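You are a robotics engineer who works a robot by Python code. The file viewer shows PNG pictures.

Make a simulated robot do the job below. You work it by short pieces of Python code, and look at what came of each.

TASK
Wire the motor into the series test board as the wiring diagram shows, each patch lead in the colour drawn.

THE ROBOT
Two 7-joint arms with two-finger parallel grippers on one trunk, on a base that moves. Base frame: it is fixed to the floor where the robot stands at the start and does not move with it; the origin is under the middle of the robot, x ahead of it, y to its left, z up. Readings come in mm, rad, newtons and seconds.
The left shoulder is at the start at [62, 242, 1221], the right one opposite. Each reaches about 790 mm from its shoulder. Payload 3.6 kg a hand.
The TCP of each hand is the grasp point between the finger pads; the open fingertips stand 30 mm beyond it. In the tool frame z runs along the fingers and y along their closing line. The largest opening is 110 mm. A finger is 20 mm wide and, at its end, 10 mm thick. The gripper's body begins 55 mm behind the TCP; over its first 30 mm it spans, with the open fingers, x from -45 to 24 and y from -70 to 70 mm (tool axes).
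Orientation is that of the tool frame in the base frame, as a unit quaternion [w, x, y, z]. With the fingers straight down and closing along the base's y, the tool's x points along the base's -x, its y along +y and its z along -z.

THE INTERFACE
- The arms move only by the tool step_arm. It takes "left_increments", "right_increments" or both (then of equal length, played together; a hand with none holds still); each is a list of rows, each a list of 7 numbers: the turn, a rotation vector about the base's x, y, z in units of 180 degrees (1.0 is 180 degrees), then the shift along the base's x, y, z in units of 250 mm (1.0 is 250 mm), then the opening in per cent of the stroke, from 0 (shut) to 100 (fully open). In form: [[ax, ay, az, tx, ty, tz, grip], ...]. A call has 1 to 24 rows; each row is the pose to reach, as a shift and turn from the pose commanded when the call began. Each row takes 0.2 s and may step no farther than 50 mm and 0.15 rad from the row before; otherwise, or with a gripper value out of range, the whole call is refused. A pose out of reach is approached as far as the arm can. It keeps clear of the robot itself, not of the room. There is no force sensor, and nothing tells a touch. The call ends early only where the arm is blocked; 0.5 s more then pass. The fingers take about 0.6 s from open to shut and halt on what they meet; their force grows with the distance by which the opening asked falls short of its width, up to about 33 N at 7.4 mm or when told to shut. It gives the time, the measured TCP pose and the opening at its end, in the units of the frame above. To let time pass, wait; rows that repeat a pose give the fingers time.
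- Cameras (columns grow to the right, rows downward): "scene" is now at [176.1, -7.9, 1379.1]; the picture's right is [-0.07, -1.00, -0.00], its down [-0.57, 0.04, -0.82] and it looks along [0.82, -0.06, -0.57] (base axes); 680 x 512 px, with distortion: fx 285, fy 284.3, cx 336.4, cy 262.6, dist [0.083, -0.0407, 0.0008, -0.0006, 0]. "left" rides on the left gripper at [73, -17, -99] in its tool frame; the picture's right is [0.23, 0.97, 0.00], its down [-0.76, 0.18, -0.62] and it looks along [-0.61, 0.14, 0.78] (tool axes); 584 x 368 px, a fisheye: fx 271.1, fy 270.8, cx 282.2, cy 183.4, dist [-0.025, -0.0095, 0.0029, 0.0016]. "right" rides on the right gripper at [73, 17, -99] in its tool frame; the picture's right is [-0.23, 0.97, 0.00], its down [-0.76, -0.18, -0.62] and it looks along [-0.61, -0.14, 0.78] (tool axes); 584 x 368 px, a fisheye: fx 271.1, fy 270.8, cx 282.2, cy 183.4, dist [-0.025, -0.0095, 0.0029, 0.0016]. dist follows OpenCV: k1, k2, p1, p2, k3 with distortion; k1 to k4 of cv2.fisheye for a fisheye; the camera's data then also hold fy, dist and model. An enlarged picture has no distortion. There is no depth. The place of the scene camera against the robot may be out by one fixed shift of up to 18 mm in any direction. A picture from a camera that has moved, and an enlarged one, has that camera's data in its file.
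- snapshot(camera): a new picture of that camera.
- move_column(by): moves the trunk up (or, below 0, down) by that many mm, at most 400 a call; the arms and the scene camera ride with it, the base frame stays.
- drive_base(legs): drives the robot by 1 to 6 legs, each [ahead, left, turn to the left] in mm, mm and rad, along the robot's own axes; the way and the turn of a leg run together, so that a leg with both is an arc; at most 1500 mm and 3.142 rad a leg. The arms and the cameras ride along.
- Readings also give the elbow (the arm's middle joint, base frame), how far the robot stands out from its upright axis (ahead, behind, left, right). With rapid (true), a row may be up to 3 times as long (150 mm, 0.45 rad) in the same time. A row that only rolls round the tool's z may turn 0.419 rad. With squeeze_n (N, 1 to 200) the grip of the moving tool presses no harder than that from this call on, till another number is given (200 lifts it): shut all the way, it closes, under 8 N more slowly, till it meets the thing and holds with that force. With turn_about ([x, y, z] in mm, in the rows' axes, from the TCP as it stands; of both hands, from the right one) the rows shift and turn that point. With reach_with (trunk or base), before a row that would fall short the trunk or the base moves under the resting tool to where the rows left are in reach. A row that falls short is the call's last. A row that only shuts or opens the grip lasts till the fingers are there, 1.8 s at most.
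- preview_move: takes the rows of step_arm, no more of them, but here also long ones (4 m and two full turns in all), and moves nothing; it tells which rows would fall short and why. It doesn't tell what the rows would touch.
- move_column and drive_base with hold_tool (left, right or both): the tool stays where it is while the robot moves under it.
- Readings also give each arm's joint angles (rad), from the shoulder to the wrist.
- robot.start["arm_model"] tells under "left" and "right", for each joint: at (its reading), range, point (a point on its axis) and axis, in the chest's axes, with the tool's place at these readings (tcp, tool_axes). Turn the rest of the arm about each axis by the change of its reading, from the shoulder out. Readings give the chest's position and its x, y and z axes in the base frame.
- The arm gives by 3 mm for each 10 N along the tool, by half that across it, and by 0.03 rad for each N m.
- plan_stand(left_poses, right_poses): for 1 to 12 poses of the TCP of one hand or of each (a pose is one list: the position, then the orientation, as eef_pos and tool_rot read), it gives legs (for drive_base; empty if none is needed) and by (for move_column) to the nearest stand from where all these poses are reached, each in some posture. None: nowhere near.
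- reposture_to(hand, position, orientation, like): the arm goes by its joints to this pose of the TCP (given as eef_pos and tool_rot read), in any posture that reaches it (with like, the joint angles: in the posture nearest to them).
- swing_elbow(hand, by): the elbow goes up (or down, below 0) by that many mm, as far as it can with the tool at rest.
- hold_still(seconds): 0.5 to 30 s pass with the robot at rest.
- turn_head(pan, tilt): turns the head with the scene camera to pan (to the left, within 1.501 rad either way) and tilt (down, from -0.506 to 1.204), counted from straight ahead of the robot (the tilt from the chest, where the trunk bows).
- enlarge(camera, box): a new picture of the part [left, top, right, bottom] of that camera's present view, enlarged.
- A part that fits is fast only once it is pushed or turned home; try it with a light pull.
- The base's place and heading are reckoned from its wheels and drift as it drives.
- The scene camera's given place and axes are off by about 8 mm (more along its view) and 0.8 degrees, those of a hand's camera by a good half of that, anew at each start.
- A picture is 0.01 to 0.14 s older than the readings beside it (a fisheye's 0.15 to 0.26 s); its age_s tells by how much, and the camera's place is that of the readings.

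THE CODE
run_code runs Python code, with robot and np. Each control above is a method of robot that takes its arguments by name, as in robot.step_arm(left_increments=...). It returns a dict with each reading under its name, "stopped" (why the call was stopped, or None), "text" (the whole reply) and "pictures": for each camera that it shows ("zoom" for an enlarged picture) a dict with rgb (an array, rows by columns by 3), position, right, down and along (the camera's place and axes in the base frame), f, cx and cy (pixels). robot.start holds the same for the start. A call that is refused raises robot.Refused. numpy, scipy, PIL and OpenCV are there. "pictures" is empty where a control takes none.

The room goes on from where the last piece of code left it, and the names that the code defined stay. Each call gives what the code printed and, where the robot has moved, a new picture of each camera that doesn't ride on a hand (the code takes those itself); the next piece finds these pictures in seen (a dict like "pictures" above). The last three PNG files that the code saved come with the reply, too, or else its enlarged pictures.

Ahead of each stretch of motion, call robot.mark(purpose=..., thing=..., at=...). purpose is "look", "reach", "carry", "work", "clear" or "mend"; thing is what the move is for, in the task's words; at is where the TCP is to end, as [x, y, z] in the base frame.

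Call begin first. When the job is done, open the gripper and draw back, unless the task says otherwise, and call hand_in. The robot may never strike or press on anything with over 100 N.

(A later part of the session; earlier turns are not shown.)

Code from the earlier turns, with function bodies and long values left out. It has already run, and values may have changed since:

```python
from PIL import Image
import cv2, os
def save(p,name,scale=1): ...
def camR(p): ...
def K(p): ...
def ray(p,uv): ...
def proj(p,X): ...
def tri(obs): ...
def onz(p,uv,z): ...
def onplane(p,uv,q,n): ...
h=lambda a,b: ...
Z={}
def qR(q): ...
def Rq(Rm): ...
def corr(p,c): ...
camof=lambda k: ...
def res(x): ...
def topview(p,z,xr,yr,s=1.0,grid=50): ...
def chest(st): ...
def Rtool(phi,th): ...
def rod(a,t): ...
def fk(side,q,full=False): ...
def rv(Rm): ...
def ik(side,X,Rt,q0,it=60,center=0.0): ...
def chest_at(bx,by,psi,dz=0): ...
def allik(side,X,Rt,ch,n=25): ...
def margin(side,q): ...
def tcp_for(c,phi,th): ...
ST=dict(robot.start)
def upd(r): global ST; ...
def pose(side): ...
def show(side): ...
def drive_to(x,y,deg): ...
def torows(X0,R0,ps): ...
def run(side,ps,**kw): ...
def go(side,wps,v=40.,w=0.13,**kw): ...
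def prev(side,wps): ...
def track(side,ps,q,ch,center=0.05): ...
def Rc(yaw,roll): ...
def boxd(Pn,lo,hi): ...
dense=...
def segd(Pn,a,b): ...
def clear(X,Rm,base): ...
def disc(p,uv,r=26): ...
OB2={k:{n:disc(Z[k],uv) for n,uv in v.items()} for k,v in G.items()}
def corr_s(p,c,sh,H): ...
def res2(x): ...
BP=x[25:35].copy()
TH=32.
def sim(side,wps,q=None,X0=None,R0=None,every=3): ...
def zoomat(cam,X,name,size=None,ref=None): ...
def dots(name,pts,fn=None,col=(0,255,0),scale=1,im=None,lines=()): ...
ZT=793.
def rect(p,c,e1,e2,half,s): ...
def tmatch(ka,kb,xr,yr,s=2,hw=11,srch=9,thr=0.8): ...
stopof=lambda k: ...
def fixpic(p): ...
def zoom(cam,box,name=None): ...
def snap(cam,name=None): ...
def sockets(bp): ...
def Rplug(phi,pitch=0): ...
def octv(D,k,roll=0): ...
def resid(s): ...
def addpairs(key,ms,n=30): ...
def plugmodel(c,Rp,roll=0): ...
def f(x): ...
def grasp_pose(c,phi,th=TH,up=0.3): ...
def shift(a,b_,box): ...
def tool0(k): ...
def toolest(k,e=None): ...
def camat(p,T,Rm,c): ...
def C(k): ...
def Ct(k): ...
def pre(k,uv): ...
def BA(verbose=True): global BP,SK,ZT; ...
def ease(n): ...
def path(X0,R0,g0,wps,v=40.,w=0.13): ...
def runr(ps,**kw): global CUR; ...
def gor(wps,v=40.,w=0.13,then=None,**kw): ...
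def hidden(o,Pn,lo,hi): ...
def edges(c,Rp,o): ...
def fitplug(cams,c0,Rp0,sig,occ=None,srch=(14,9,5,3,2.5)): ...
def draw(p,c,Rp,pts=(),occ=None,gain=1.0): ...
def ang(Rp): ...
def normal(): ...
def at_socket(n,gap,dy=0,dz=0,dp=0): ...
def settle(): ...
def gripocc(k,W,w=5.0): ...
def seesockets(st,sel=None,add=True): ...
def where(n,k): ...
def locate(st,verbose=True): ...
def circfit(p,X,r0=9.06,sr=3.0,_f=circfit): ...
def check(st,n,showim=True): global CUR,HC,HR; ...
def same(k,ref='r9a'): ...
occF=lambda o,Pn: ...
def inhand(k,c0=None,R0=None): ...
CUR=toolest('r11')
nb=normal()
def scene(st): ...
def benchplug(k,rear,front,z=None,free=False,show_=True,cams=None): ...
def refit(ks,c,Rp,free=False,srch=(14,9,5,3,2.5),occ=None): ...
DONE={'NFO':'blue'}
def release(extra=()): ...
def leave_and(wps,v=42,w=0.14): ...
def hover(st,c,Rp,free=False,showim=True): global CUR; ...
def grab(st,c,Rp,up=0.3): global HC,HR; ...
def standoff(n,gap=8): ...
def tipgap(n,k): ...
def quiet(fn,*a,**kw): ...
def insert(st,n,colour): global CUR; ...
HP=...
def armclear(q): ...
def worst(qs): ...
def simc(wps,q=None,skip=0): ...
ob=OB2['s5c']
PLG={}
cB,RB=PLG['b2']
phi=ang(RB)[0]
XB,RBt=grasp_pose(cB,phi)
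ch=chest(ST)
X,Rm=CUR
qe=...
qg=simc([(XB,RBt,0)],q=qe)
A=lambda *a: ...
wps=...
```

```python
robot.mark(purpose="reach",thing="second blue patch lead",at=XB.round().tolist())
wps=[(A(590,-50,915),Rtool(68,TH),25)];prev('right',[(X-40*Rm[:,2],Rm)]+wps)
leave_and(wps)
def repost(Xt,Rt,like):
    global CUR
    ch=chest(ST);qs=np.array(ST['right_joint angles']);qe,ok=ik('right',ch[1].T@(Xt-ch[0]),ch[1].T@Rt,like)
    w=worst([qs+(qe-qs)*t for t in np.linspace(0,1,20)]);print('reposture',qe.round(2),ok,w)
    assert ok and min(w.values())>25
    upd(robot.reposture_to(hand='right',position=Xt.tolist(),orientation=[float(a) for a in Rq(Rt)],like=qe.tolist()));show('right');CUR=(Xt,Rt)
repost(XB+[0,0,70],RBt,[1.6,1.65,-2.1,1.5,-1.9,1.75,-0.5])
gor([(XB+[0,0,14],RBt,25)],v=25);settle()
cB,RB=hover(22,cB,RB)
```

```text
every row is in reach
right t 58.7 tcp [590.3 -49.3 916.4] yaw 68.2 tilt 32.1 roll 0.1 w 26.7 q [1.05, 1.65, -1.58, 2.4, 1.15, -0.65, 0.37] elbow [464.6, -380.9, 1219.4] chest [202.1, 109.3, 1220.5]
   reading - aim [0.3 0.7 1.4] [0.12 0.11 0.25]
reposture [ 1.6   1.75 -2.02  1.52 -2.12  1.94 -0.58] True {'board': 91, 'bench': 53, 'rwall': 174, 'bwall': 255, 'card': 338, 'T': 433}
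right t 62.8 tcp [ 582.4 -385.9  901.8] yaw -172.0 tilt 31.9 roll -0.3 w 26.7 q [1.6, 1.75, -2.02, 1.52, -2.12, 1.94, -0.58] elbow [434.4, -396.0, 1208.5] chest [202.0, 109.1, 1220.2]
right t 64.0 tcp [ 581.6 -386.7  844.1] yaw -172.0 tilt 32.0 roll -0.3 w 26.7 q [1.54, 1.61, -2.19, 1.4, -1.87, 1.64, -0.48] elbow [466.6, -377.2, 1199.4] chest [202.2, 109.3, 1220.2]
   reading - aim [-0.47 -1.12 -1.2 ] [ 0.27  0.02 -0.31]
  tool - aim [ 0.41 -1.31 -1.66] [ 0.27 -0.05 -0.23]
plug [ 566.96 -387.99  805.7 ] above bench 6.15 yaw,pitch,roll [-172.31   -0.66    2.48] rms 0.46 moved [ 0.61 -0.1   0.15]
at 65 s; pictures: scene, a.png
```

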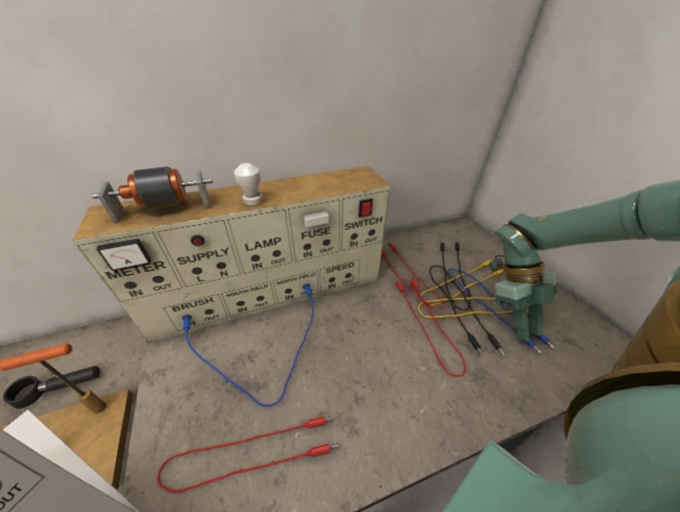

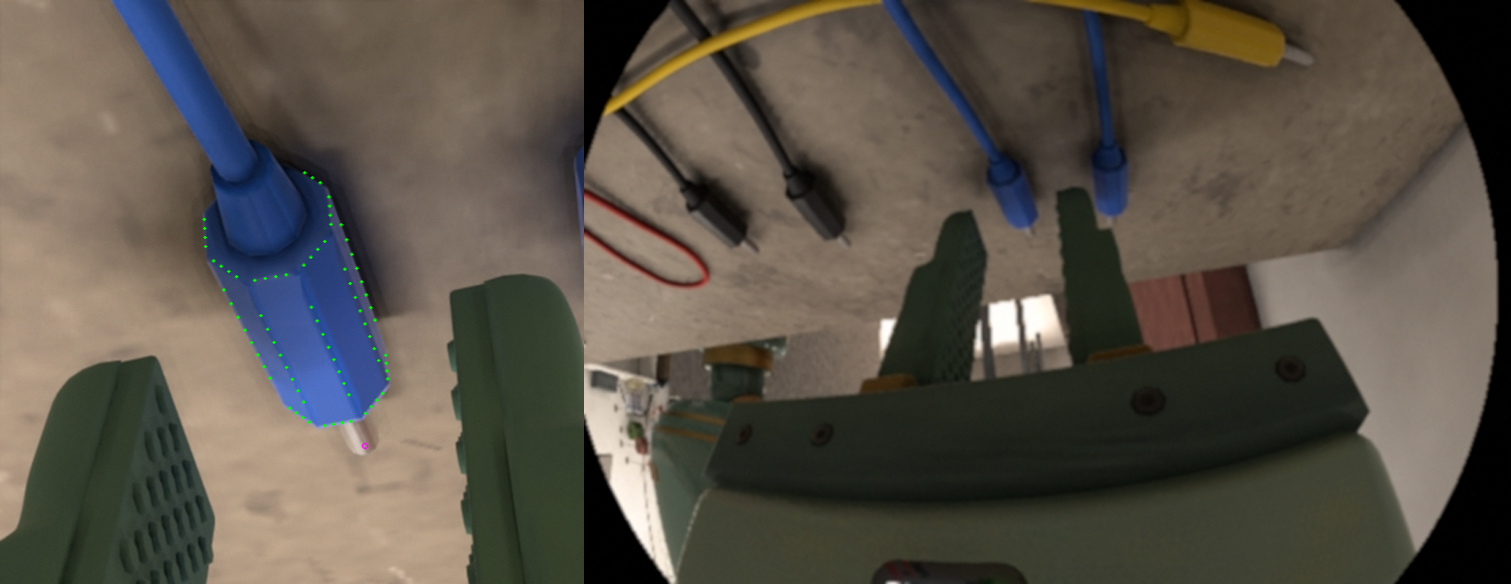

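```python
print(grab(23,cB,RB))
X,Rm=CUR
wps=[(X+[12,0,50],Rtool(-160,TH),0),(A(690,-385,1000),Rtool(-90,TH),0),(A(780,-350,1150),Rtool(-40,TH),0),(A(790,-220,1260),Rtool(-15,TH),0),(A(770,-50,1290),Rtool(0,TH),0),(A(730,130,1260),Rtool(5,TH),0),(A(700,260,1180),Rtool(5,TH),0),(A(690,262,950),Rtool(5,TH),0)]+standoff('BO')
sim('right',wps,every=4);simc(wps,skip=2);prev('right',wps)
```

```text
right t 65.8 tcp [ 582.4 -384.8  832.2] yaw -172.1 tilt 32.1 roll 0.4 w 11.0 q [1.51, 1.58, -2.22, 1.37, -1.82, 1.58, -0.46] elbow [476.7, -374.1, 1195.4] chest [202.1, 109.3, 1220.2]
   reading - aim [-0.31  1.06  0.75] [-0.38  0.09  0.17]
in hand [ 0.38  0.03 30.1 ] yaw,pitch,roll [0.33 0.18 1.35] rms 0.69 tip [-27.66   0.22  47.5 ]
True
[ 604. -386.  893.] [1.51, 1.67, -1.96, 1.55, -2.23, 1.89, -0.75] True [ 453. -385. 1208.]
[ 644. -385.  943.] [1.44, 1.7, -1.72, 1.69, -2.55, 2.04, -1.18] True [ 448. -388. 1217.]
[ 684. -385.  993.] [1.3, 1.76, -1.46, 1.81, -2.68, 1.98, -1.59] True [ 435. -393. 1233.]
[ 736. -367. 1076.] [1.17, 1.8, -1.1, 1.85, -2.63, 1.89, -2.08] True [ 428. -394. 1252.]
[ 782. -330. 1167.] [1.05, 1.75, -0.68, 1.76, -2.53, 1.89, -2.65] True [ 444. -387. 1258.]
[ 788. -207. 1262.] [2.73, 1.39, -2.06, 1.76, -2.55, 2.18, -3.0] True [ 503. -350. 1280.]
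[ 770.  -52. 1290.] [2.56, 1.09, -1.91, 1.8, -2.28, 2.05, -2.76] True [ 543. -288. 1341.]
[ 737.  101. 1265.] [2.37, 0.74, -1.79, 1.79, -2.22, 1.96, -2.43] True [ 584. -186. 1371.]
[ 705.  237. 1194.] [2.18, 0.37, -1.78, 1.64, -2.27, 1.86, -2.14] True [ 604.  -62. 1355.]
[ 694.  261. 1050.] [1.94, 0.29, -1.9, 1.68, -2.43, 1.67, -1.83] True [ 622.  -26. 1284.]
[688. 261. 892.] [1.67, 0.19, -2.09, 1.54, -2.58, 1.43, -1.56] True [ 619.    4. 1198.]
[733. 265. 875.] [1.63, 0.17, -2.11, 1.35, -2.49, 1.29, -1.64] True [ 616.    9. 1185.]
rows 47 ok True margin 0.00 end [1.63, 0.17, -2.11, 1.35, -2.49, 1.29, -1.64] {'board': 32, 'bench': 45, 'rwall': 180, 'bwall': 173, 'card': 81, 'T': 95}
every row is in reach
at 66 s; pictures: scene, 222_zoom.png
```

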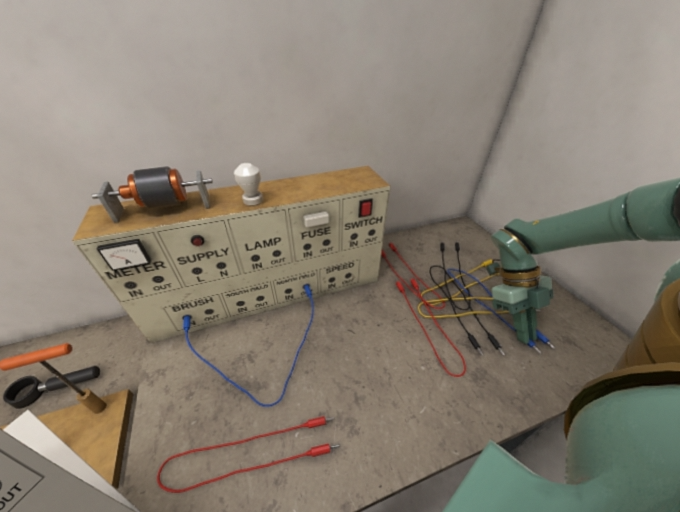

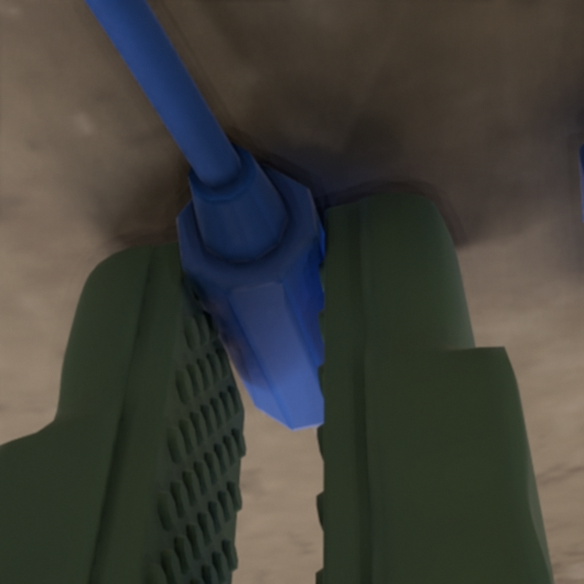

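```python
wps=[(X+[12,0,50],Rtool(-160,TH),0,25),(A(690,-385,1000),Rtool(-100,TH),0),(A(780,-360,1150),Rtool(-55,TH),0),(A(795,-260,1270),Rtool(-40,TH),0)]
simc(wps,skip=2);prev('right',wps)
robot.mark(purpose="carry",thing="second blue patch lead out of the heap",at=wps[-1][0].tolist())
gor(wps,v=36,w=0.14)
scene(24);zoom('scene',[370,190,590,400],'s24a');save(Z['s24a'],'a.png');snap('right','r24');save(Z['r24'],'b.png',1.5)
```

```text
rows 22 ok True margin 0.10 end [0.06, 1.99, 0.34, 1.61, -2.33, 2.01, -2.56] {'board': 129, 'bench': 58, 'rwall': 178, 'bwall': 166, 'card': 543, 'T': 669}
every row is in reach
right t 71.3 tcp [ 796.8 -258.3 1271. ] yaw -40.0 tilt 32.2 roll 0.1 w 11.0 q [0.04, 1.99, 0.37, 1.61, -2.35, 2.03, -2.57] elbow [478.3, -336.8, 1351.0] chest [202.1, 109.2, 1221.0]
   reading - aim [1.8 1.7 1. ] [-0.04 -0.23 -0.01]
at 71 s; pictures: scene, a.png, b.png
```

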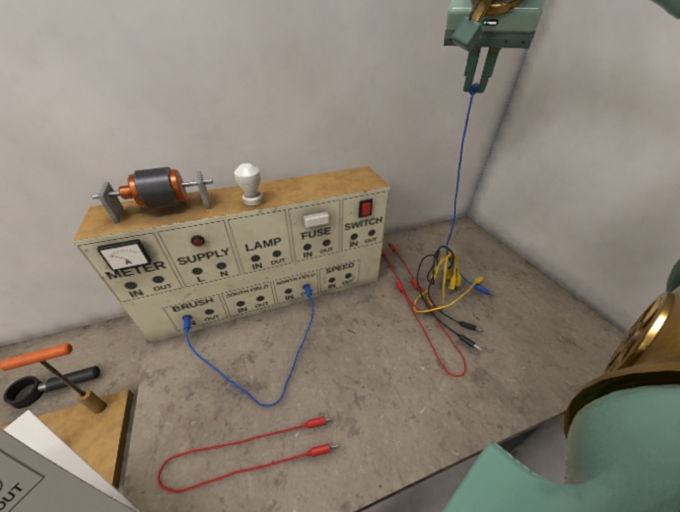

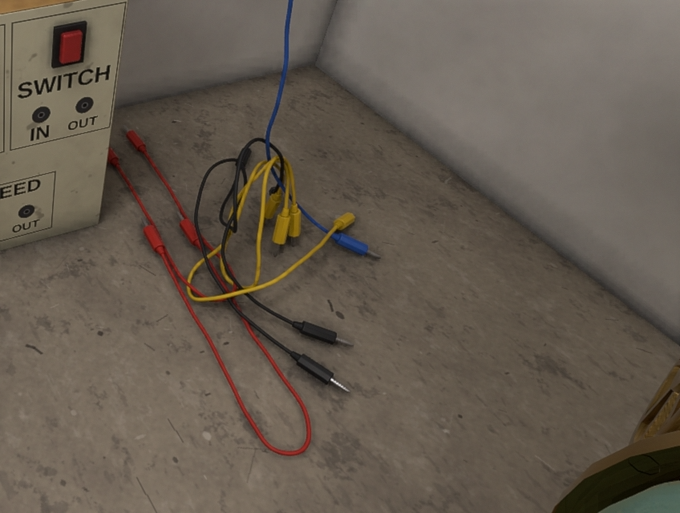

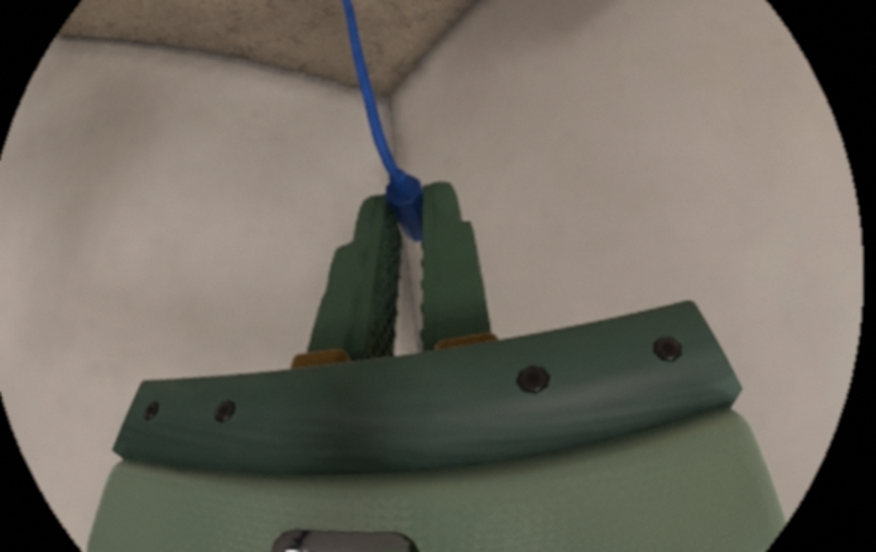

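```python
zoom('scene',[400,235,513,320],'s24b');zoom('scene',[420,240,490,293],'s24c')
```

```text
at 71 s; pictures: 231_zoom.png, 232_zoom.png
```

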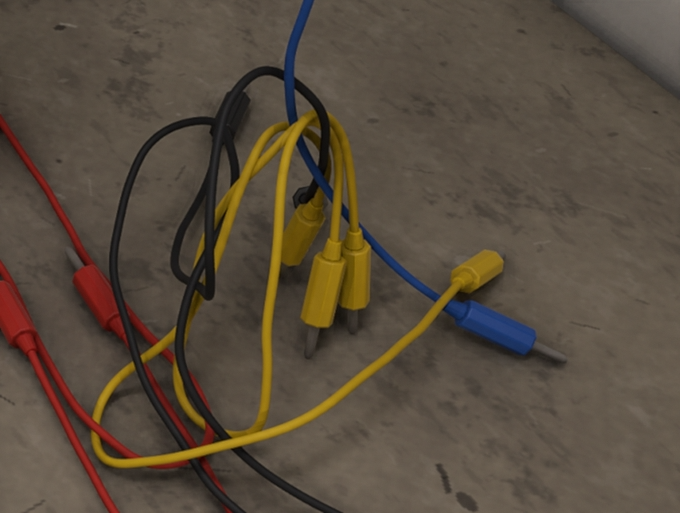

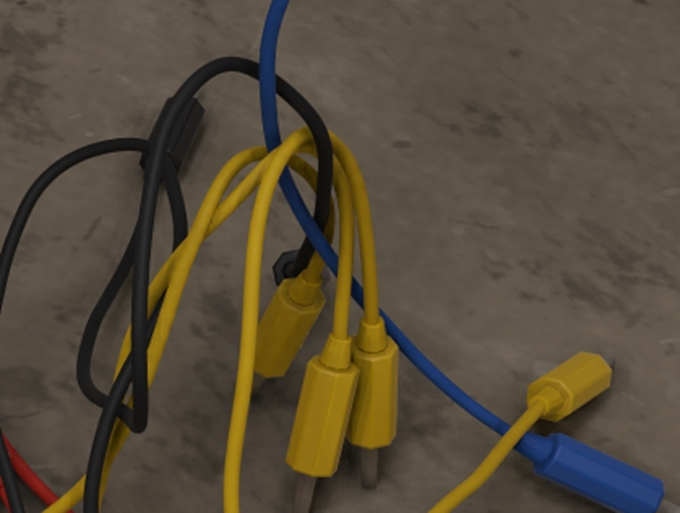

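```python
wps=[(A(790,-360,1295),Rtool(-45,TH),0),(A(770,-440,1335),Rtool(-50,TH),0)]
simc(wps);prev('right',wps)
robot.mark(purpose="mend",thing="second blue patch lead caught in the heap",at=wps[-1][0].tolist())
gor(wps,v=28,w=0.14);settle()
scene(25);zoom('scene',[420,215,560,345],'s25a');save(Z['s25a'],'a.png')
```

```text
rows 7 ok True margin 0.09 end [0.29, 2.16, -0.1, 1.12, -2.07, 1.84, -2.91] {'board': 202, 'bench': 445, 'rwall': 131, 'bwall': 168, 'card': 561, 'T': 689}
every row is in reach
right t 73.6 tcp [ 769.2 -438.9 1336.5] yaw -49.9 tilt 32.1 roll 0.1 w 11.0 q [0.3, 2.09, 0.02, 1.12, -2.25, 1.95, -2.96] elbow [442.0, -344.3, 1373.8] chest [202.0, 109.1, 1220.8]
   reading - aim [-0.8  1.1  1.5] [-0.04 -0.13  0.15]
at 74 s; pictures: scene, a.png
```

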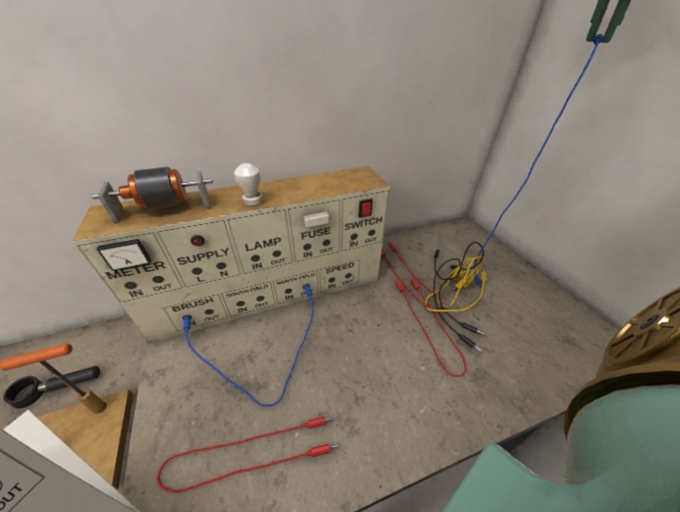

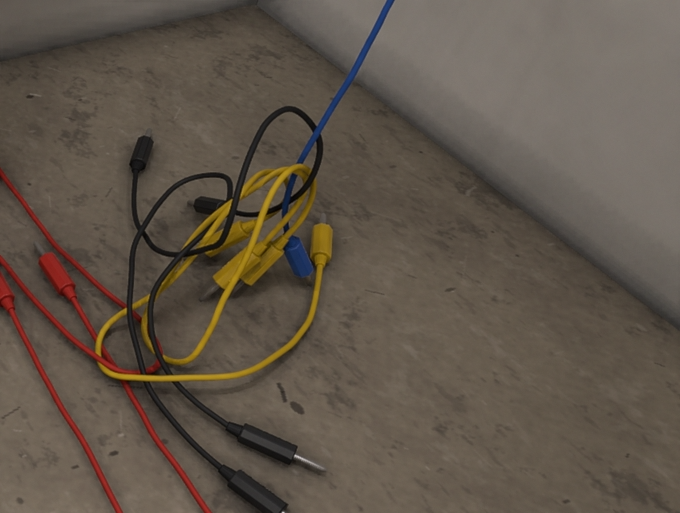

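```python
wps=[(A(755,-400,1400),Rtool(-58,45),0),(A(745,-360,1460),Rtool(-58,58),0)]
simc(wps);prev('right',wps)
robot.mark(purpose="mend",thing="second blue patch lead caught in the heap",at=wps[-1][0].tolist())
gor(wps,v=28,w=0.12);settle()
scene(26);zoom('scene',[410,195,570,345],'s26a');save(Z['s26a'],'a.png')
```

```text
rows 6 ok True margin 0.13 end [0.31, 2.38, 0.04, 1.41, -2.4, 1.94, -2.58] {'board': 352, 'bench': 522, 'rwall': 141, 'bwall': 201, 'card': 600, 'T': 804}
every row is in reach
right t 76.2 tcp [ 744.4 -358.2 1460.4] yaw -57.7 tilt 58.2 roll 0.3 w 11.0 q [0.31, 2.38, 0.05, 1.42, -2.4, 1.94, -2.58] elbow [402.1, -300.2, 1448.9] chest [202.1, 109.2, 1220.8]
   reading - aim [-0.6  1.8  0.4] [-0.01 -0.33  0.27]
at 77 s; pictures: scene, a.png
```

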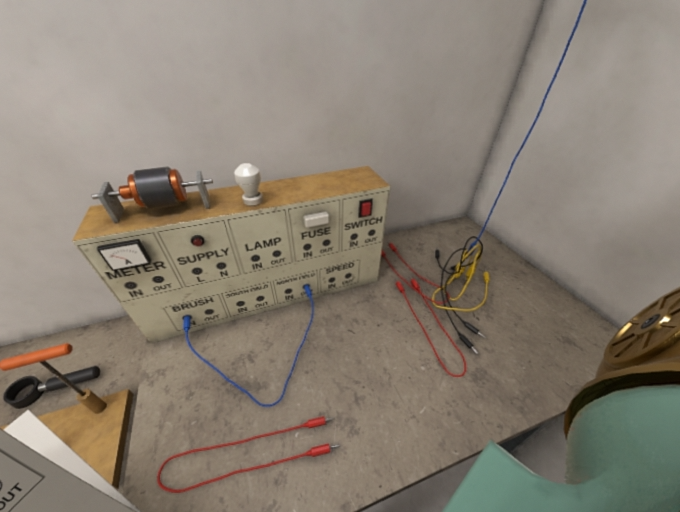

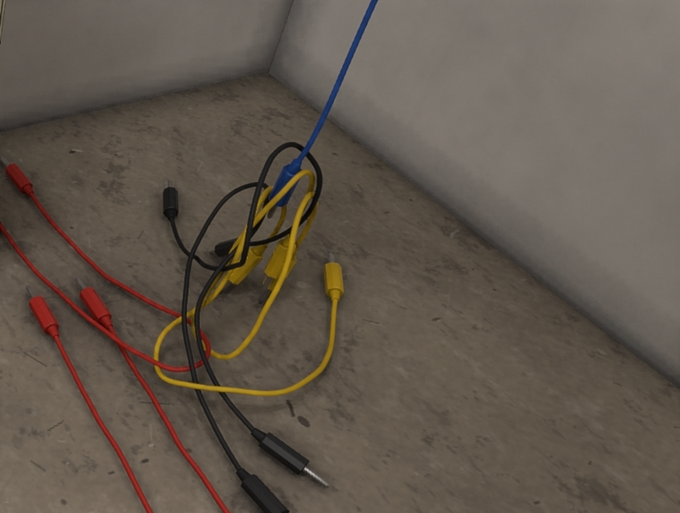

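```python
zoom('scene',[435,225,505,290],'s26b');snap('right','r26');p=zoomat('right',A(740,-340,900),'r26a',ref=Z['r26'])
Image.fromarray(np.hstack([Z['s26b']['rgb'],cv2.resize(Z['r26']['rgb'],None,fx=Z['s26b']['rgb'].shape[0]/368,fy=Z['s26b']['rgb'].shape[0]/368)])).save('a.png')
```

```text
at 77 s; pictures: a.png
```

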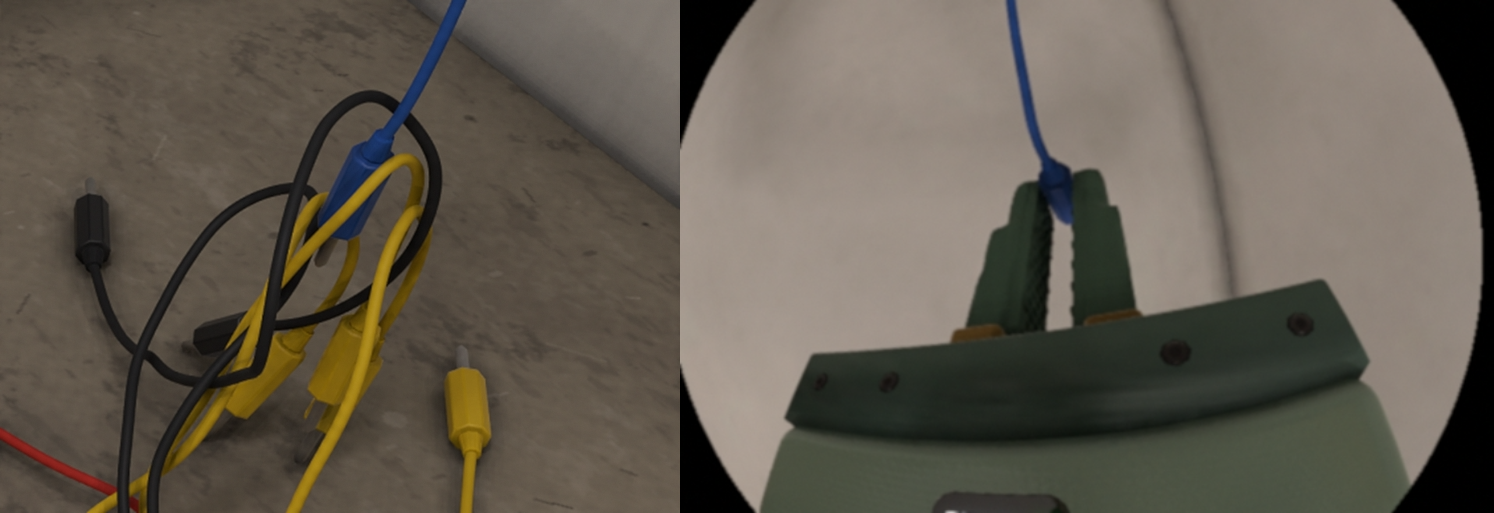

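```python
for uv in[(320,265),(372,150),(370,95)]: print(onplane(C('s26b'),uv,[735,-345,0],[0.7,-0.7,0]))
wps=[(A(750,-345,1525),Rtool(-55,68),0),(A(760,-230,1525),Rtool(-35,68),0)]
simc(wps);prev('right',wps)
robot.mark(purpose="carry",thing="second blue patch lead",at=wps[-1][0].tolist())
gor(wps,v=28,w=0.12);settle()
scene(27);zoom('scene',[380,195,540,345],'s27a');save(Z['s27a'],'a.png')
```

```text
[ 747.33 -332.67  902.37]
[ 746.09 -333.91  947.3 ]
[ 750.22 -329.78  965.01]
rows 7 ok True margin 0.13 end [0.22, 2.4, 0.41, 1.51, -2.4, 1.85, -2.64] {'board': 392, 'bench': 599, 'rwall': 213, 'bwall': 194, 'card': 539, 'T': 756}
every row is in reach
right t 79.4 tcp [ 760.8 -227.3 1527.8] yaw -34.5 tilt 68.2 roll 0.3 w 11.0 q [0.25, 2.44, 0.34, 1.5, -2.31, 1.77, -2.59] elbow [402.7, -274.2, 1464.1] chest [201.9, 109.1, 1220.7]
   reading - aim [0.8 2.7 2.8] [ 0.17 -0.3   0.52]
at 81 s; pictures: scene, a.png
```

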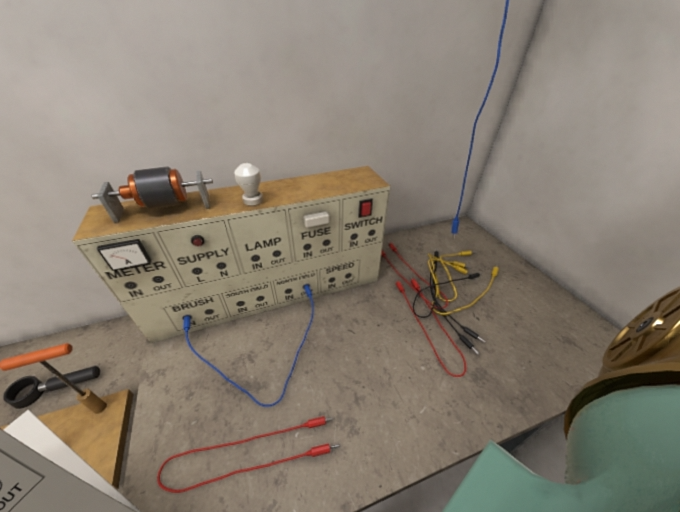

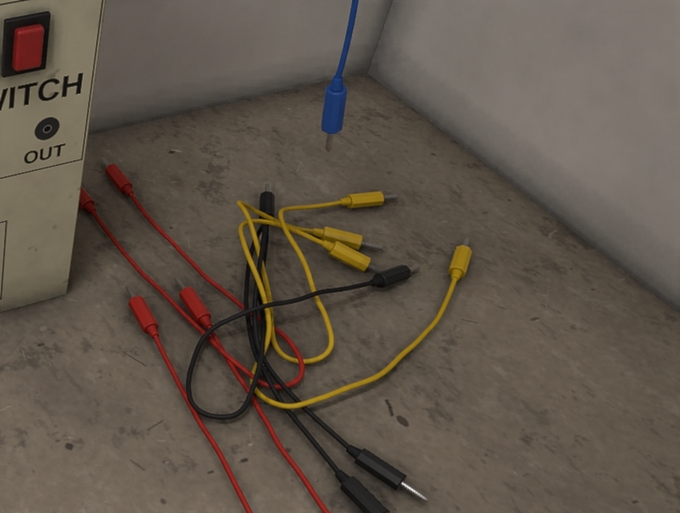

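```python
ch=chest(ST);qs=np.array(ST['right_joint angles'])
for Xt,yw,th,like in[(A(700,-100,1400),-20,50,[2.9,1.0,-2.0,1.8,-2.3,2.0,-2.6]),(A(680,-80,1380),-20,32,[2.7,1.2,-1.5,1.8,-2.3,2.0,-2.6]),(A(680,-60,1300),-20,32,[2.4,1.2,-1.6,1.9,-2.3,2.0,-2.4]),(A(700,-120,1400),-40,50,[2.0,1.2,-0.8,1.9,-2.6,2.0,-2.4])]:
    Rt=Rtool(yw,th);qe,ok=ik('right',ch[1].T@(Xt-ch[0]),ch[1].T@Rt,like)
    print(Xt,qe.round(2),ok,worst([qs+(qe-qs)*t for t in np.linspace(0,1,20)]),[(ch[0]+ch[1]@fk('right',qs+(qe-qs)*t)[0]).round().tolist() for t in(.15,.3,.45,.6,.75,.9)])
for wps in([(A(720,-150,1400),Rtool(-30,45),0),(A(680,-80,1300),Rtool(-20,32),0),(A(680,60,1130),Rtool(0,32),0),(A(690,190,950),Rtool(5,32),0)]+standoff('SFI'),):
    sim('right',wps,every=3);prev('right',wps)
```

```text
[ 700. -100. 1400.] [ 2.96  1.02 -2.03  1.93 -2.68  2.51 -2.78] True {'board': 170, 'bench': 383, 'rwall': 164, 'bwall': 187, 'card': 406, 'T': 615} [[713.0, -375.0, 1451.0], [710.0, -412.0, 1338.0], [740.0, -356.0, 1262.0], [767.0, -256.0, 1253.0], [764.0, -162.0, 1296.0], [732.0, -107.0, 1357.0]]
[ 680.  -80. 1380.] [ 2.88  0.98 -1.96  1.8  -2.54  2.68 -2.87] True {'board': 159, 'bench': 384, 'rwall': 171, 'bwall': 195, 'card': 396, 'T': 596} [[714.0, -373.0, 1445.0], [709.0, -405.0, 1330.0], [735.0, -345.0, 1253.0], [757.0, -243.0, 1243.0], [749.0, -148.0, 1282.0], [713.0, -91.0, 1340.0]]
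[ 680.  -60. 1300.] [ 2.66  1.07 -1.85  2.04 -2.51  2.55 -2.57] True {'board': 139, 'bench': 383, 'rwall': 186, 'bwall': 195, 'card': 349, 'T': 547} [[720.0, -357.0, 1445.0], [712.0, -387.0, 1333.0], [729.0, -334.0, 1251.0], [744.0, -237.0, 1223.0], [735.0, -141.0, 1239.0], [705.0, -78.0, 1274.0]]
[ 700. -120. 1400.] [ 2.97  0.89 -2.19  1.81 -2.86  2.74 -2.74] False {'board': 135, 'bench': 380, 'rwall': 155, 'bwall': 178, 'card': 397, 'T': 589} [[714.0, -386.0, 1437.0], [714.0, -420.0, 1310.0], [748.0, -353.0, 1228.0], [776.0, -246.0, 1223.0], [774.0, -154.0, 1272.0], [743.0, -110.0, 1345.0]]
[ 733. -175. 1442.] [0.22, 2.36, 0.43, 1.7, -2.23, 2.0, -2.57] True [ 417. -289. 1451.]
[ 699. -112. 1346.] [0.13, 2.24, 0.57, 1.94, -2.11, 2.08, -2.43] True [ 447. -303. 1424.]
[ 680.  -42. 1253.] [-0.15, 2.17, 0.75, 2.16, -2.04, 1.92, -2.17] True [ 495. -292. 1398.]
[ 680.   35. 1161.] [-0.51, 2.27, 0.87, 2.26, -2.14, 1.65, -1.88] True [ 551. -241. 1383.]
[ 684.  107. 1065.] [-0.87, 2.48, 0.92, 2.18, -2.34, 1.51, -1.63] True [ 604. -159. 1346.]
[689. 177. 968.] [-1.15, 2.57, 0.96, 2.04, -2.52, 1.39, -1.55] False [ 630. -120. 1284.]
[708. 196. 882.] [-1.15, 2.57, 0.76, 1.98, -2.53, 1.08, -1.38] False [ 631. -123. 1279.]
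[738. 199. 875.] [-1.15, 2.57, 0.74, 1.9, -2.48, 1.0, -1.42] False [ 631. -123. 1279.]
right hand would fall short: row 4, 5, 6 (row 4: joint 1, 2 at its end (1 is at the shoulder); short by 68.0 mm and 0.017 rad; another posture of the arm reaches the last pose; with reach_with the robot looks for a place from which the rows are in reach)
at 83 s; pictures: scene
```

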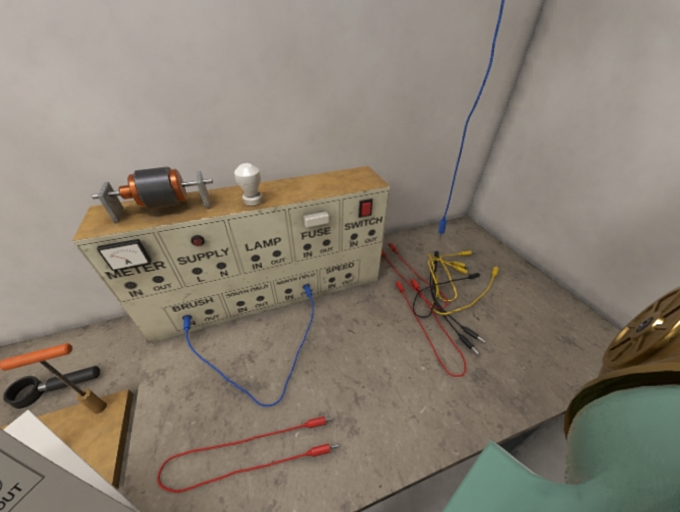

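```python
for P1,yw in[(A(660,-20,1150),-5),(A(680,-60,1100),-10),(A(670,20,1200),0)]:
    w1=[(A(690,-150,1420),Rtool(-30,45),0),(A(665,-110,1345),Rtool(-20,35),0),(P1,Rtool(yw,32),0)]
    q1=simc(w1)
    for Xt,like in[(A(680,120,960),[1.7,0.7,-2.0,2.0,-2.5,1.5,-1.8]),(A(680,120,1000),[1.2,0.8,-1.3,2.0,-2.8,1.9,-2.0])]:
        Rt=Rtool(5,32);qe,ok=ik('right',ch[1].T@(Xt-ch[0]),ch[1].T@Rt,like)
        print('   ',Xt,qe.round(2),ok,worst([q1+(qe-q1)*t for t in np.linspace(0,1,20)]),[(ch[0]+ch[1]@fk('right',q1+(qe-q1)*t)[0]).round().tolist() for t in(.2,.4,.6,.8)])
simc(standoff('BO'),q=qe)
```

```text
rows 13 ok True margin 0.10 end [-0.34, 2.1, 0.7, 2.42, -2.2, 1.68, -1.92] {'board': 133, 'bench': 319, 'rwall': 258, 'bwall': 205, 'card': 298, 'T': 436}
    [680. 120. 960.] [ 1.81  0.69 -2.06  2.12 -2.75  1.61 -1.65] True {'board': 92, 'bench': 120, 'rwall': 207, 'bwall': 256, 'card': 173, 'T': 245} [[691.0, -106.0, 1113.0], [694.0, -95.0, 1038.0], [682.0, -4.0, 982.0], [662.0, 89.0, 959.0]]
    [ 680.  120. 1000.] [ 1.63  0.77 -1.71  2.15 -2.86  1.9  -1.96] True {'board': 89, 'bench': 156, 'rwall': 208, 'bwall': 254, 'card': 176, 'T': 254} [[691.0, -106.0, 1125.0], [697.0, -112.0, 1063.0], [694.0, -41.0, 1011.0], [682.0, 55.0, 992.0]]
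rows 14 ok True margin 0.09 end [-0.33, 1.98, 0.49, 2.42, -2.38, 1.64, -1.87] {'board': 106, 'bench': 269, 'rwall': 246, 'bwall': 205, 'card': 326, 'T': 444}
    [680. 120. 960.] [ 1.81  0.69 -2.06  2.12 -2.75  1.61 -1.65] True {'board': 96, 'bench': 111, 'rwall': 208, 'bwall': 260, 'card': 173, 'T': 245} [[692.0, -119.0, 1059.0], [686.0, -86.0, 996.0], [672.0, 8.0, 958.0], [657.0, 93.0, 948.0]]
    [ 680.  120. 1000.] [ 1.63  0.77 -1.71  2.15 -2.86  1.9  -1.96] True {'board': 94, 'bench': 144, 'rwall': 208, 'bwall': 259, 'card': 176, 'T': 254} [[693.0, -121.0, 1072.0], [692.0, -105.0, 1020.0], [687.0, -28.0, 986.0], [678.0, 61.0, 982.0]]
rows 13 ok True margin 0.14 end [-0.37, 2.21, 0.87, 2.27, -2.05, 1.69, -2.05] {'board': 144, 'bench': 369, 'rwall': 264, 'bwall': 204, 'card': 279, 'T': 427}
    [680. 120. 960.] [ 1.81  0.69 -2.06  2.12 -2.75  1.61 -1.65] True {'board': 68, 'bench': 122, 'rwall': 206, 'bwall': 232, 'card': 173, 'T': 245} [[715.0, -106.0, 1164.0], [719.0, -122.0, 1071.0], [704.0, -28.0, 995.0], [675.0, 81.0, 963.0]]
    [ 680.  120. 1000.] [ 1.63  0.77 -1.71  2.15 -2.86  1.9  -1.96] True {'board': 71, 'bench': 160, 'rwall': 207, 'bwall': 235, 'card': 176, 'T': 254} [[712.0, -103.0, 1175.0], [718.0, -135.0, 1097.0], [712.0, -64.0, 1025.0], [693.0, 44.0, 997.0]]
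rows 9 ok True margin 0.07 end [1.62, 0.17, -2.1, 1.35, -2.51, 1.3, -1.65] {'board': 32, 'bench': 45, 'rwall': 418, 'bwall': 196, 'card': 90, 'T': 95}
at 83 s; pictures: none, as the robot has not moved
```

```python
wps=[(A(700,-160,1440),Rtool(-28,48),0),(A(668,-120,1355),Rtool(-20,35),0,28),(A(670,-40,1270),Rtool(-10,32),0,28),(A(675,10,1170),Rtool(-3,32),0)]
simc(wps);prev('right',wps)
robot.mark(purpose="carry",thing="second blue patch lead to BRUSH OUT",at=at_socket('BO',8)[0].round().tolist())
gor(wps,v=36,w=0.12)
repost(A(685,140,955),Rtool(5,TH),[1.7,0.6,-2.1,2.0,-2.6,1.45,-1.65])
wps=standoff('BO');simc(wps);prev('right',wps)
gor(wps,v=36);settle();o=check(28,'BO')
```

```text
rows 16 ok True margin 0.14 end [-0.41, 2.19, 0.81, 2.31, -2.13, 1.67, -1.96] {'board': 127, 'bench': 339, 'rwall': 263, 'bwall': 204, 'card': 282, 'T': 421}
every row is in reach
right t 87.9 tcp [ 674.1   11.4 1173.2] yaw -2.8 tilt 31.9 roll 0.3 w 11.0 q [-0.31, 2.26, 0.69, 2.3, -2.04, 1.54, -1.9] elbow [522.4, -258.1, 1401.5] chest [202.2, 109.2, 1220.4]
   reading - aim [-0.9  1.4  3.2] [0.32 0.05 0.23]
reposture [ 1.84  0.6  -2.1   2.05 -2.69  1.55 -1.6 ] True {'board': 67, 'bench': 112, 'rwall': 206, 'bwall': 232, 'card': 159, 'T': 224}
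Traceback (most recent call last):
  File "code71", line 6, in <module>
    repost(A(685,140,955),Rtool(5,TH),[1.7,0.6,-2.1,2.0,-2.6,1.45,-1.65])
    ~~~~~~^^^^^^^^^^^^^^^^^^^^^^^^^^^^^^^^^^^^^^^^^^^^^^^^^^^^^^^^^^^^^^^
  File "code61", line 10, in repost
    upd(robot.reposture_to(hand='right',position=Xt.tolist(),orientation=[float(a) for a in Rq(Rt)],like=qe.tolist()));show('right');CUR=(Xt,Rt)
        ~~~~~~~~~~~~~~~~~~^^^^^^^^^^^^^^^^^^^^^^^^^^^^^^^^^^^^^^^^^^^^^^^^^^^^^^^^^^^^^^^^^^^^^^^^^^^^^^^^^^^^^^^^^^^
Refused: it found no way there; nothing moved
at 88 s; pictures: scene
```

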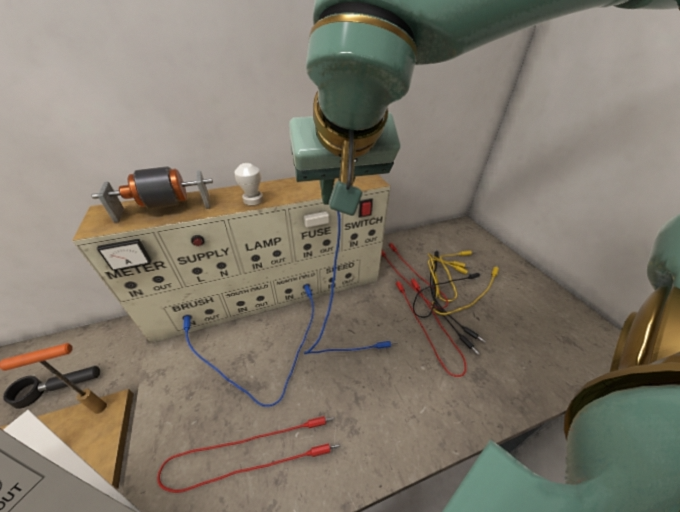

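```python
ch=chest(ST);qs=np.array(ST['right_joint angles'])
def dev(q1,qe):
    Pn=np.array([ch[0]+ch[1]@fk('right',q1+(qe-q1)*t)[0] for t in np.linspace(0,1,25)]);d=Pn[-1]-Pn[0];t=np.clip((Pn-Pn[0])@d/max(d@d,1e-6),0,1)
    return int(np.linalg.norm(Pn-Pn[0]-t[:,None]*d,axis=1).max()),int(min(Pn[0,2],Pn[-1,2])-Pn[:,2].min())
def swing(q,n=40,step=0.05):
    X_,R_=fk('right',q);out=[q]
    for i in range(n):
        x,Rm_,pts,axs=fk('right',q,True);J=np.vstack([np.cross(axs,x-pts).T/300,axs.T]);v=np.linalg.svd(J)[2][-1]
        if i==0: v*=np.sign(step)*np.sign(fk('right',q+1e-3*v,True)[2][3][2]-pts[3][2])
        else: v*=np.sign(v@pv)
        pv=v;q,ok=ik('right',X_,R_,q+abs(step)*v,it=10)
        if not ok: break
        out.append(q)
    return out
sw=swing(qs,60,-0.06)
for q in sw[::6]: print(q.round(2),(ch[0]+ch[1]@fk('right',q,True)[2][3]).round())
for Xt in(A(685,140,955),A(690,60,1000),A(690,0,1000),A(690,-20,950)):
  for like in([1.7,0.6,-2.1,2.0,-2.6,1.45,-1.65],[1.5,1.1,-1.7,2.2,-2.7,1.5,-1.8]):
    qe,ok=ik('right',ch[1].T@(Xt-ch[0]),ch[1].T@Rtool(5,TH),like);print(Xt,qe.round(2),ok,dev(qs,qe))
```

```text
[-0.31  2.26  0.69  2.3  -2.04  1.54 -1.9 ] [ 521. -260. 1402.]
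[-0.47  2.16  0.89  2.3  -2.16  1.72 -1.98] [ 541. -269. 1369.]
[-0.64  2.1   1.1   2.3  -2.28  1.89 -2.07] [ 556. -273. 1339.]
[-0.83  2.07  1.32  2.3  -2.4   2.04 -2.16] [ 568. -273. 1313.]
[-1.02  2.05  1.53  2.3  -2.52  2.19 -2.26] [ 578. -270. 1288.]
[-1.15  2.06  1.68  2.3  -2.61  2.29 -2.34] [ 584. -267. 1272.]
[-1.15  2.06  1.68  2.3  -2.61  2.29 -2.34] [ 584. -267. 1272.]
[-1.15  2.06  1.68  2.3  -2.61  2.29 -2.34] [ 584. -267. 1272.]
[-1.15  2.06  1.68  2.3  -2.61  2.29 -2.34] [ 584. -267. 1272.]
[-1.15  2.06  1.68  2.3  -2.61  2.29 -2.34] [ 584. -267. 1272.]
[-1.15  2.06  1.68  2.3  -2.61  2.29 -2.34] [ 584. -267. 1272.]
[685. 140. 955.] [ 1.84  0.6  -2.1   2.05 -2.69  1.55 -1.6 ] True (177, 7)
[685. 140. 955.] [ 1.62  0.68 -1.83  2.05 -2.86  1.76 -1.82] True (189, 6)
[ 690.   60. 1000.] [ 2.01  0.9  -2.16  2.25 -2.66  1.55 -1.73] True (162, 6)
[ 690.   60. 1000.] [ 1.68  0.98 -1.77  2.26 -2.82  1.78 -1.98] True (172, 3)
[ 690.    0. 1000.] [ 2.08  1.13 -2.25  2.35 -2.7   1.51 -1.85] True (156, 3)
[ 690.    0. 1000.] [ 1.67  1.2  -1.78  2.35 -2.81  1.7  -2.05] True (160, 0)
[690. -20. 950.] [ 1.96  1.16 -2.31  2.32 -2.85  1.41 -1.77] True (160, 0)
[690. -20. 950.] [ 1.87  1.19 -2.2   2.32 -2.86  1.45 -1.82] True (162, 0)
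at 88 s; pictures: none, as the robot has not moved
```

```python
for Xt,yw,like in[(A(700,100,1030),-10,[2.15,0.75,-2.2,2.1,-2.45,1.5,-1.5]),(A(700,50,1060),-15,[2.2,0.9,-2.2,2.2,-2.45,1.5,-1.5]),(A(700,20,1130),-15,[2.3,1.0,-2.0,2.2,-2.3,1.7,-1.8]),(A(700,0,1170),-15,[2.3,1.1,-1.9,2.2,-2.3,1.8,-1.9])]:
    qe,ok=ik('right',ch[1].T@(Xt-ch[0]),ch[1].T@Rtool(yw,TH),like);print(Xt,dev(qs,qe))
    try: repost(Xt,Rtool(yw,TH),like);break
    except robot.Refused as e: print('refused',e)
wps=standoff('BO');simc(wps);prev('right',wps)
```

```text
[ 700.  100. 1030.] (154, 22)
reposture [ 2.15  0.63 -2.21  2.09 -2.41  1.6  -1.5 ] True {'board': 73, 'bench': 171, 'rwall': 204, 'bwall': 237, 'card': 182, 'T': 263}
refused it found no way there; nothing moved
[ 700.   50. 1060.] (152, 27)
reposture [ 2.26  0.77 -2.24  2.18 -2.4   1.68 -1.56] True {'board': 75, 'bench': 195, 'rwall': 202, 'bwall': 240, 'card': 221, 'T': 315}
refused it found no way there; nothing moved
[ 700.   20. 1130.] (152, 44)
reposture [ 2.37  0.93 -2.1   2.21 -2.37  1.88 -1.84] True {'board': 83, 'bench': 248, 'rwall': 200, 'bwall': 242, 'card': 254, 'T': 377}
refused it found no way there; nothing moved
[ 700.    0. 1170.] (144, 56)
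reposture [ 2.41  1.01 -2.    2.2  -2.38  2.03 -2.02] True {'board': 92, 'bench': 275, 'rwall': 198, 'bwall': 244, 'card': 281, 'T': 416}
refused it found no way there; nothing moved
rows 14 ok False margin 0.00 end [-1.15, 2.57, 0.82, 1.9, -2.44, 1.0, -1.46] {'board': 44, 'bench': 116, 'rwall': 329, 'bwall': 209, 'card': 151, 'T': 217}
right hand would fall short: row 1, 2 (row 1: joint 1, 2 at its end (1 is at the shoulder); short by 172.0 mm and 0.052 rad; another posture of the arm reaches the last pose; with reach_with the robot looks for a place from which the rows are in reach)
at 88 s; pictures: scene
```

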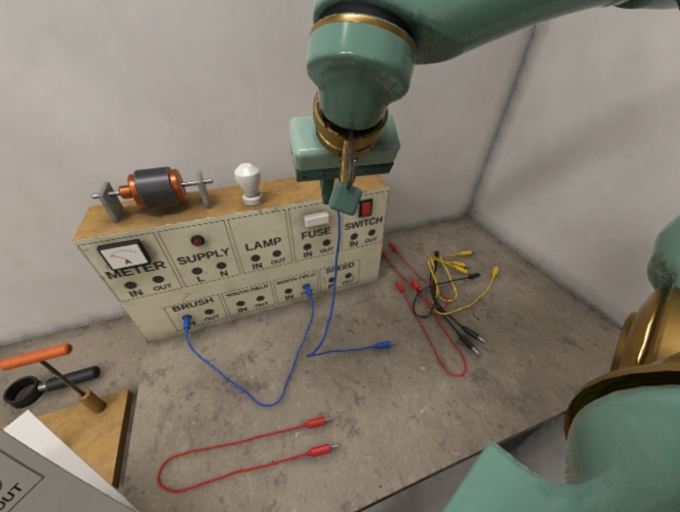

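```python
import itertools
def simq(wps,q=None,X0=None,R0=None):
    if q is None: q=np.array(ST['right_joint angles']);X0,R0=CUR
    elif X0 is None: X0,R0=fk('right',q);X0=ch[0]+ch[1]@X0;R0=ch[1]@R0
    tr=track('right',path(X0,R0,0,wps),q,ch);return [t[0] for t in tr],all(t[1] for t in tr)
for py,pz,yw in itertools.product((-100,-160,-220),(920,1020),(-20,10)):
    w1=[(A(690,py,pz),Rtool(yw,TH),0)];qs1,ok1=simq(w1);qs2,ok2=simq(w1+standoff('BO'))
    print(py,pz,yw,ok1,qs1[-1].round(2),(ch[0]+ch[1]@fk('right',qs1[-1],True)[2][3]).round(),ok2,qs2[-1][:3].round(2))
```

```text
-100 920 -20 True [-0.85  2.17  0.25  2.27 -2.8   1.28 -1.14] [ 583. -258. 1297.] False [-1.15  2.57  0.82]
-100 920 10 False [-0.89  1.67  0.43  2.29 -2.86  1.13 -1.98] [ 503. -357. 1219.] False [-1.15  2.57  0.82]
-100 1020 -20 True [-0.44  1.99  0.25  2.39 -2.58  1.5  -1.56] [ 532. -313. 1317.] False [-1.15  2.57  0.82]
-100 1020 10 True [ 0.36  1.71 -0.47  2.41 -2.56  1.3  -2.23] [ 475. -373. 1254.] False [-1.15  2.57  0.82]
-160 920 -20 True [-0.58  1.98 -0.05  2.28 -2.86  1.19 -1.27] [ 540. -315. 1293.] False [-1.15  2.57  0.82]
-160 920 10 True [ 0.18  1.77 -0.75  2.26 -2.82  0.85 -1.88] [ 475. -371. 1262.] False [ 1.65  0.16 -2.14]
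-160 1020 -20 True [ 0.2   1.83 -0.38  2.39 -2.62  1.48 -1.79] [ 475. -365. 1290.] True [ 1.64  0.16 -2.13]
-160 1020 10 True [ 0.58  1.95 -0.83  2.37 -2.4   0.92 -2.19] [ 430. -379. 1313.] True [ 1.64  0.17 -2.12]
-220 920 -20 True [ 0.14  1.8  -0.73  2.24 -2.86  1.12 -1.53] [ 476. -369. 1271.] False [-1.15  2.57  0.82]
-220 920 10 True [ 0.56  1.86 -1.19  2.18 -2.73  0.61 -1.93] [ 441. -384. 1281.] False [ 1.65  0.16 -2.14]
-220 1020 -20 True [ 0.59  1.96 -0.85  2.35 -2.52  1.21 -1.83] [ 428. -380. 1315.] True [ 1.64  0.16 -2.13]
-220 1020 10 True [ 0.75  2.07 -1.09  2.29 -2.21  0.71 -2.37] [ 391. -386. 1328.] True [ 1.64  0.17 -2.12]
at 88 s; pictures: none, as the robot has not moved
```

```python
def prevok(wps,side='right'):
    X0,R0=CUR if side=='right' else pose('left');r=robot.preview_move(**{side+'_increments':torows(X0,R0,[(np.array(a[0],float),a[1],50) for a in wps])});print(r['text'][:300]);return r['text'].startswith('every row')
wps=[(A(695,-120,1110),Rtool(0,TH),0),(A(695,-175,1030),Rtool(5,TH),0),(A(695,-80,980),Rtool(0,TH),0),(A(695,100,930),Rtool(0,TH),0)]+standoff('BO')
sim('right',wps);simc(wps)
if prevok(wps):
    robot.mark(purpose="carry",thing="second blue patch lead to BRUSH OUT",at=wps[-1][0].round().tolist())
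    gor(wps,v=38,w=0.12)
    if not ST['stopped']: settle();o=check(28,'BO')
```

```text
[ 677.  -10. 1163.] [-0.27, 2.17, 0.63, 2.34, -2.09, 1.55, -1.95] True [ 517. -283. 1385.]
[ 694. -116. 1112.] [0.54, 1.74, -0.27, 2.39, -2.38, 1.64, -2.37] True [ 465. -375. 1270.]
[ 695. -159. 1022.] [0.69, 1.87, -0.87, 2.37, -2.46, 1.11, -2.18] True [ 436. -384. 1289.]
[695. -52. 972.] [1.66, 1.34, -1.88, 2.35, -2.86, 1.58, -1.99] True [ 541. -326. 1206.]
[695.  63. 940.] [1.8, 0.84, -2.13, 2.15, -2.81, 1.57, -1.62] True [ 623. -195. 1228.]
[692. 178. 908.] [1.75, 0.42, -2.15, 1.84, -2.66, 1.47, -1.49] True [ 636.  -68. 1221.]
[702. 262. 882.] [1.67, 0.17, -2.13, 1.48, -2.53, 1.36, -1.56] True [ 617.    9. 1196.]
[733. 265. 875.] [1.64, 0.16, -2.12, 1.35, -2.48, 1.28, -1.63] True [ 616.   10. 1187.]
rows 22 ok True margin 0.00 end [1.64, 0.16, -2.12, 1.35, -2.48, 1.28, -1.63] {'board': 32, 'bench': 45, 'rwall': 197, 'bwall': 196, 'card': 92, 'T': 95}
every row is in reach
right t 95.5 tcp [731.  267.1 876.8] yaw 4.7 tilt 31.7 roll 0.1 w 10.9 q [1.58, 0.2, -2.02, 1.36, -2.58, 1.36, -1.7] elbow [619.4, -0.3, 1174.0] chest [202.1, 109.6, 1220.7]
   reading - aim [-1.62  2.21  1.39] [0.09 0.1  0.15]
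in hand [ 0.16  0.04 31.52] yaw,pitch,roll [0.31 0.99 1.15] rms 0.49 tip [-28.12   0.22  48.52]
   BI [ 0.98 -0.22] r 9.13 seen 0.60
   SFI [ 1.54 -0.04] r 9.07 seen 0.99
   SFO [ 1.77 -0.01] r 9.06 seen 0.97
   NFI [2.28 0.17] r 9.04 seen 0.97
   NFO [2.51 0.21] r 9.01 seen 0.67
  located by 5 sockets [-0.68 -1.11  0.46] [ 0.05  0.   -0.06] rms 0.41
tip from BO : gap 8.73 left 1.54 up 0.76 | yaw err 0.01 pitch 0.78
  tool - aim [-1.75  1.29  1.41] [0.17 0.04 0.03]
at 96 s; pictures: scene, a.png
```

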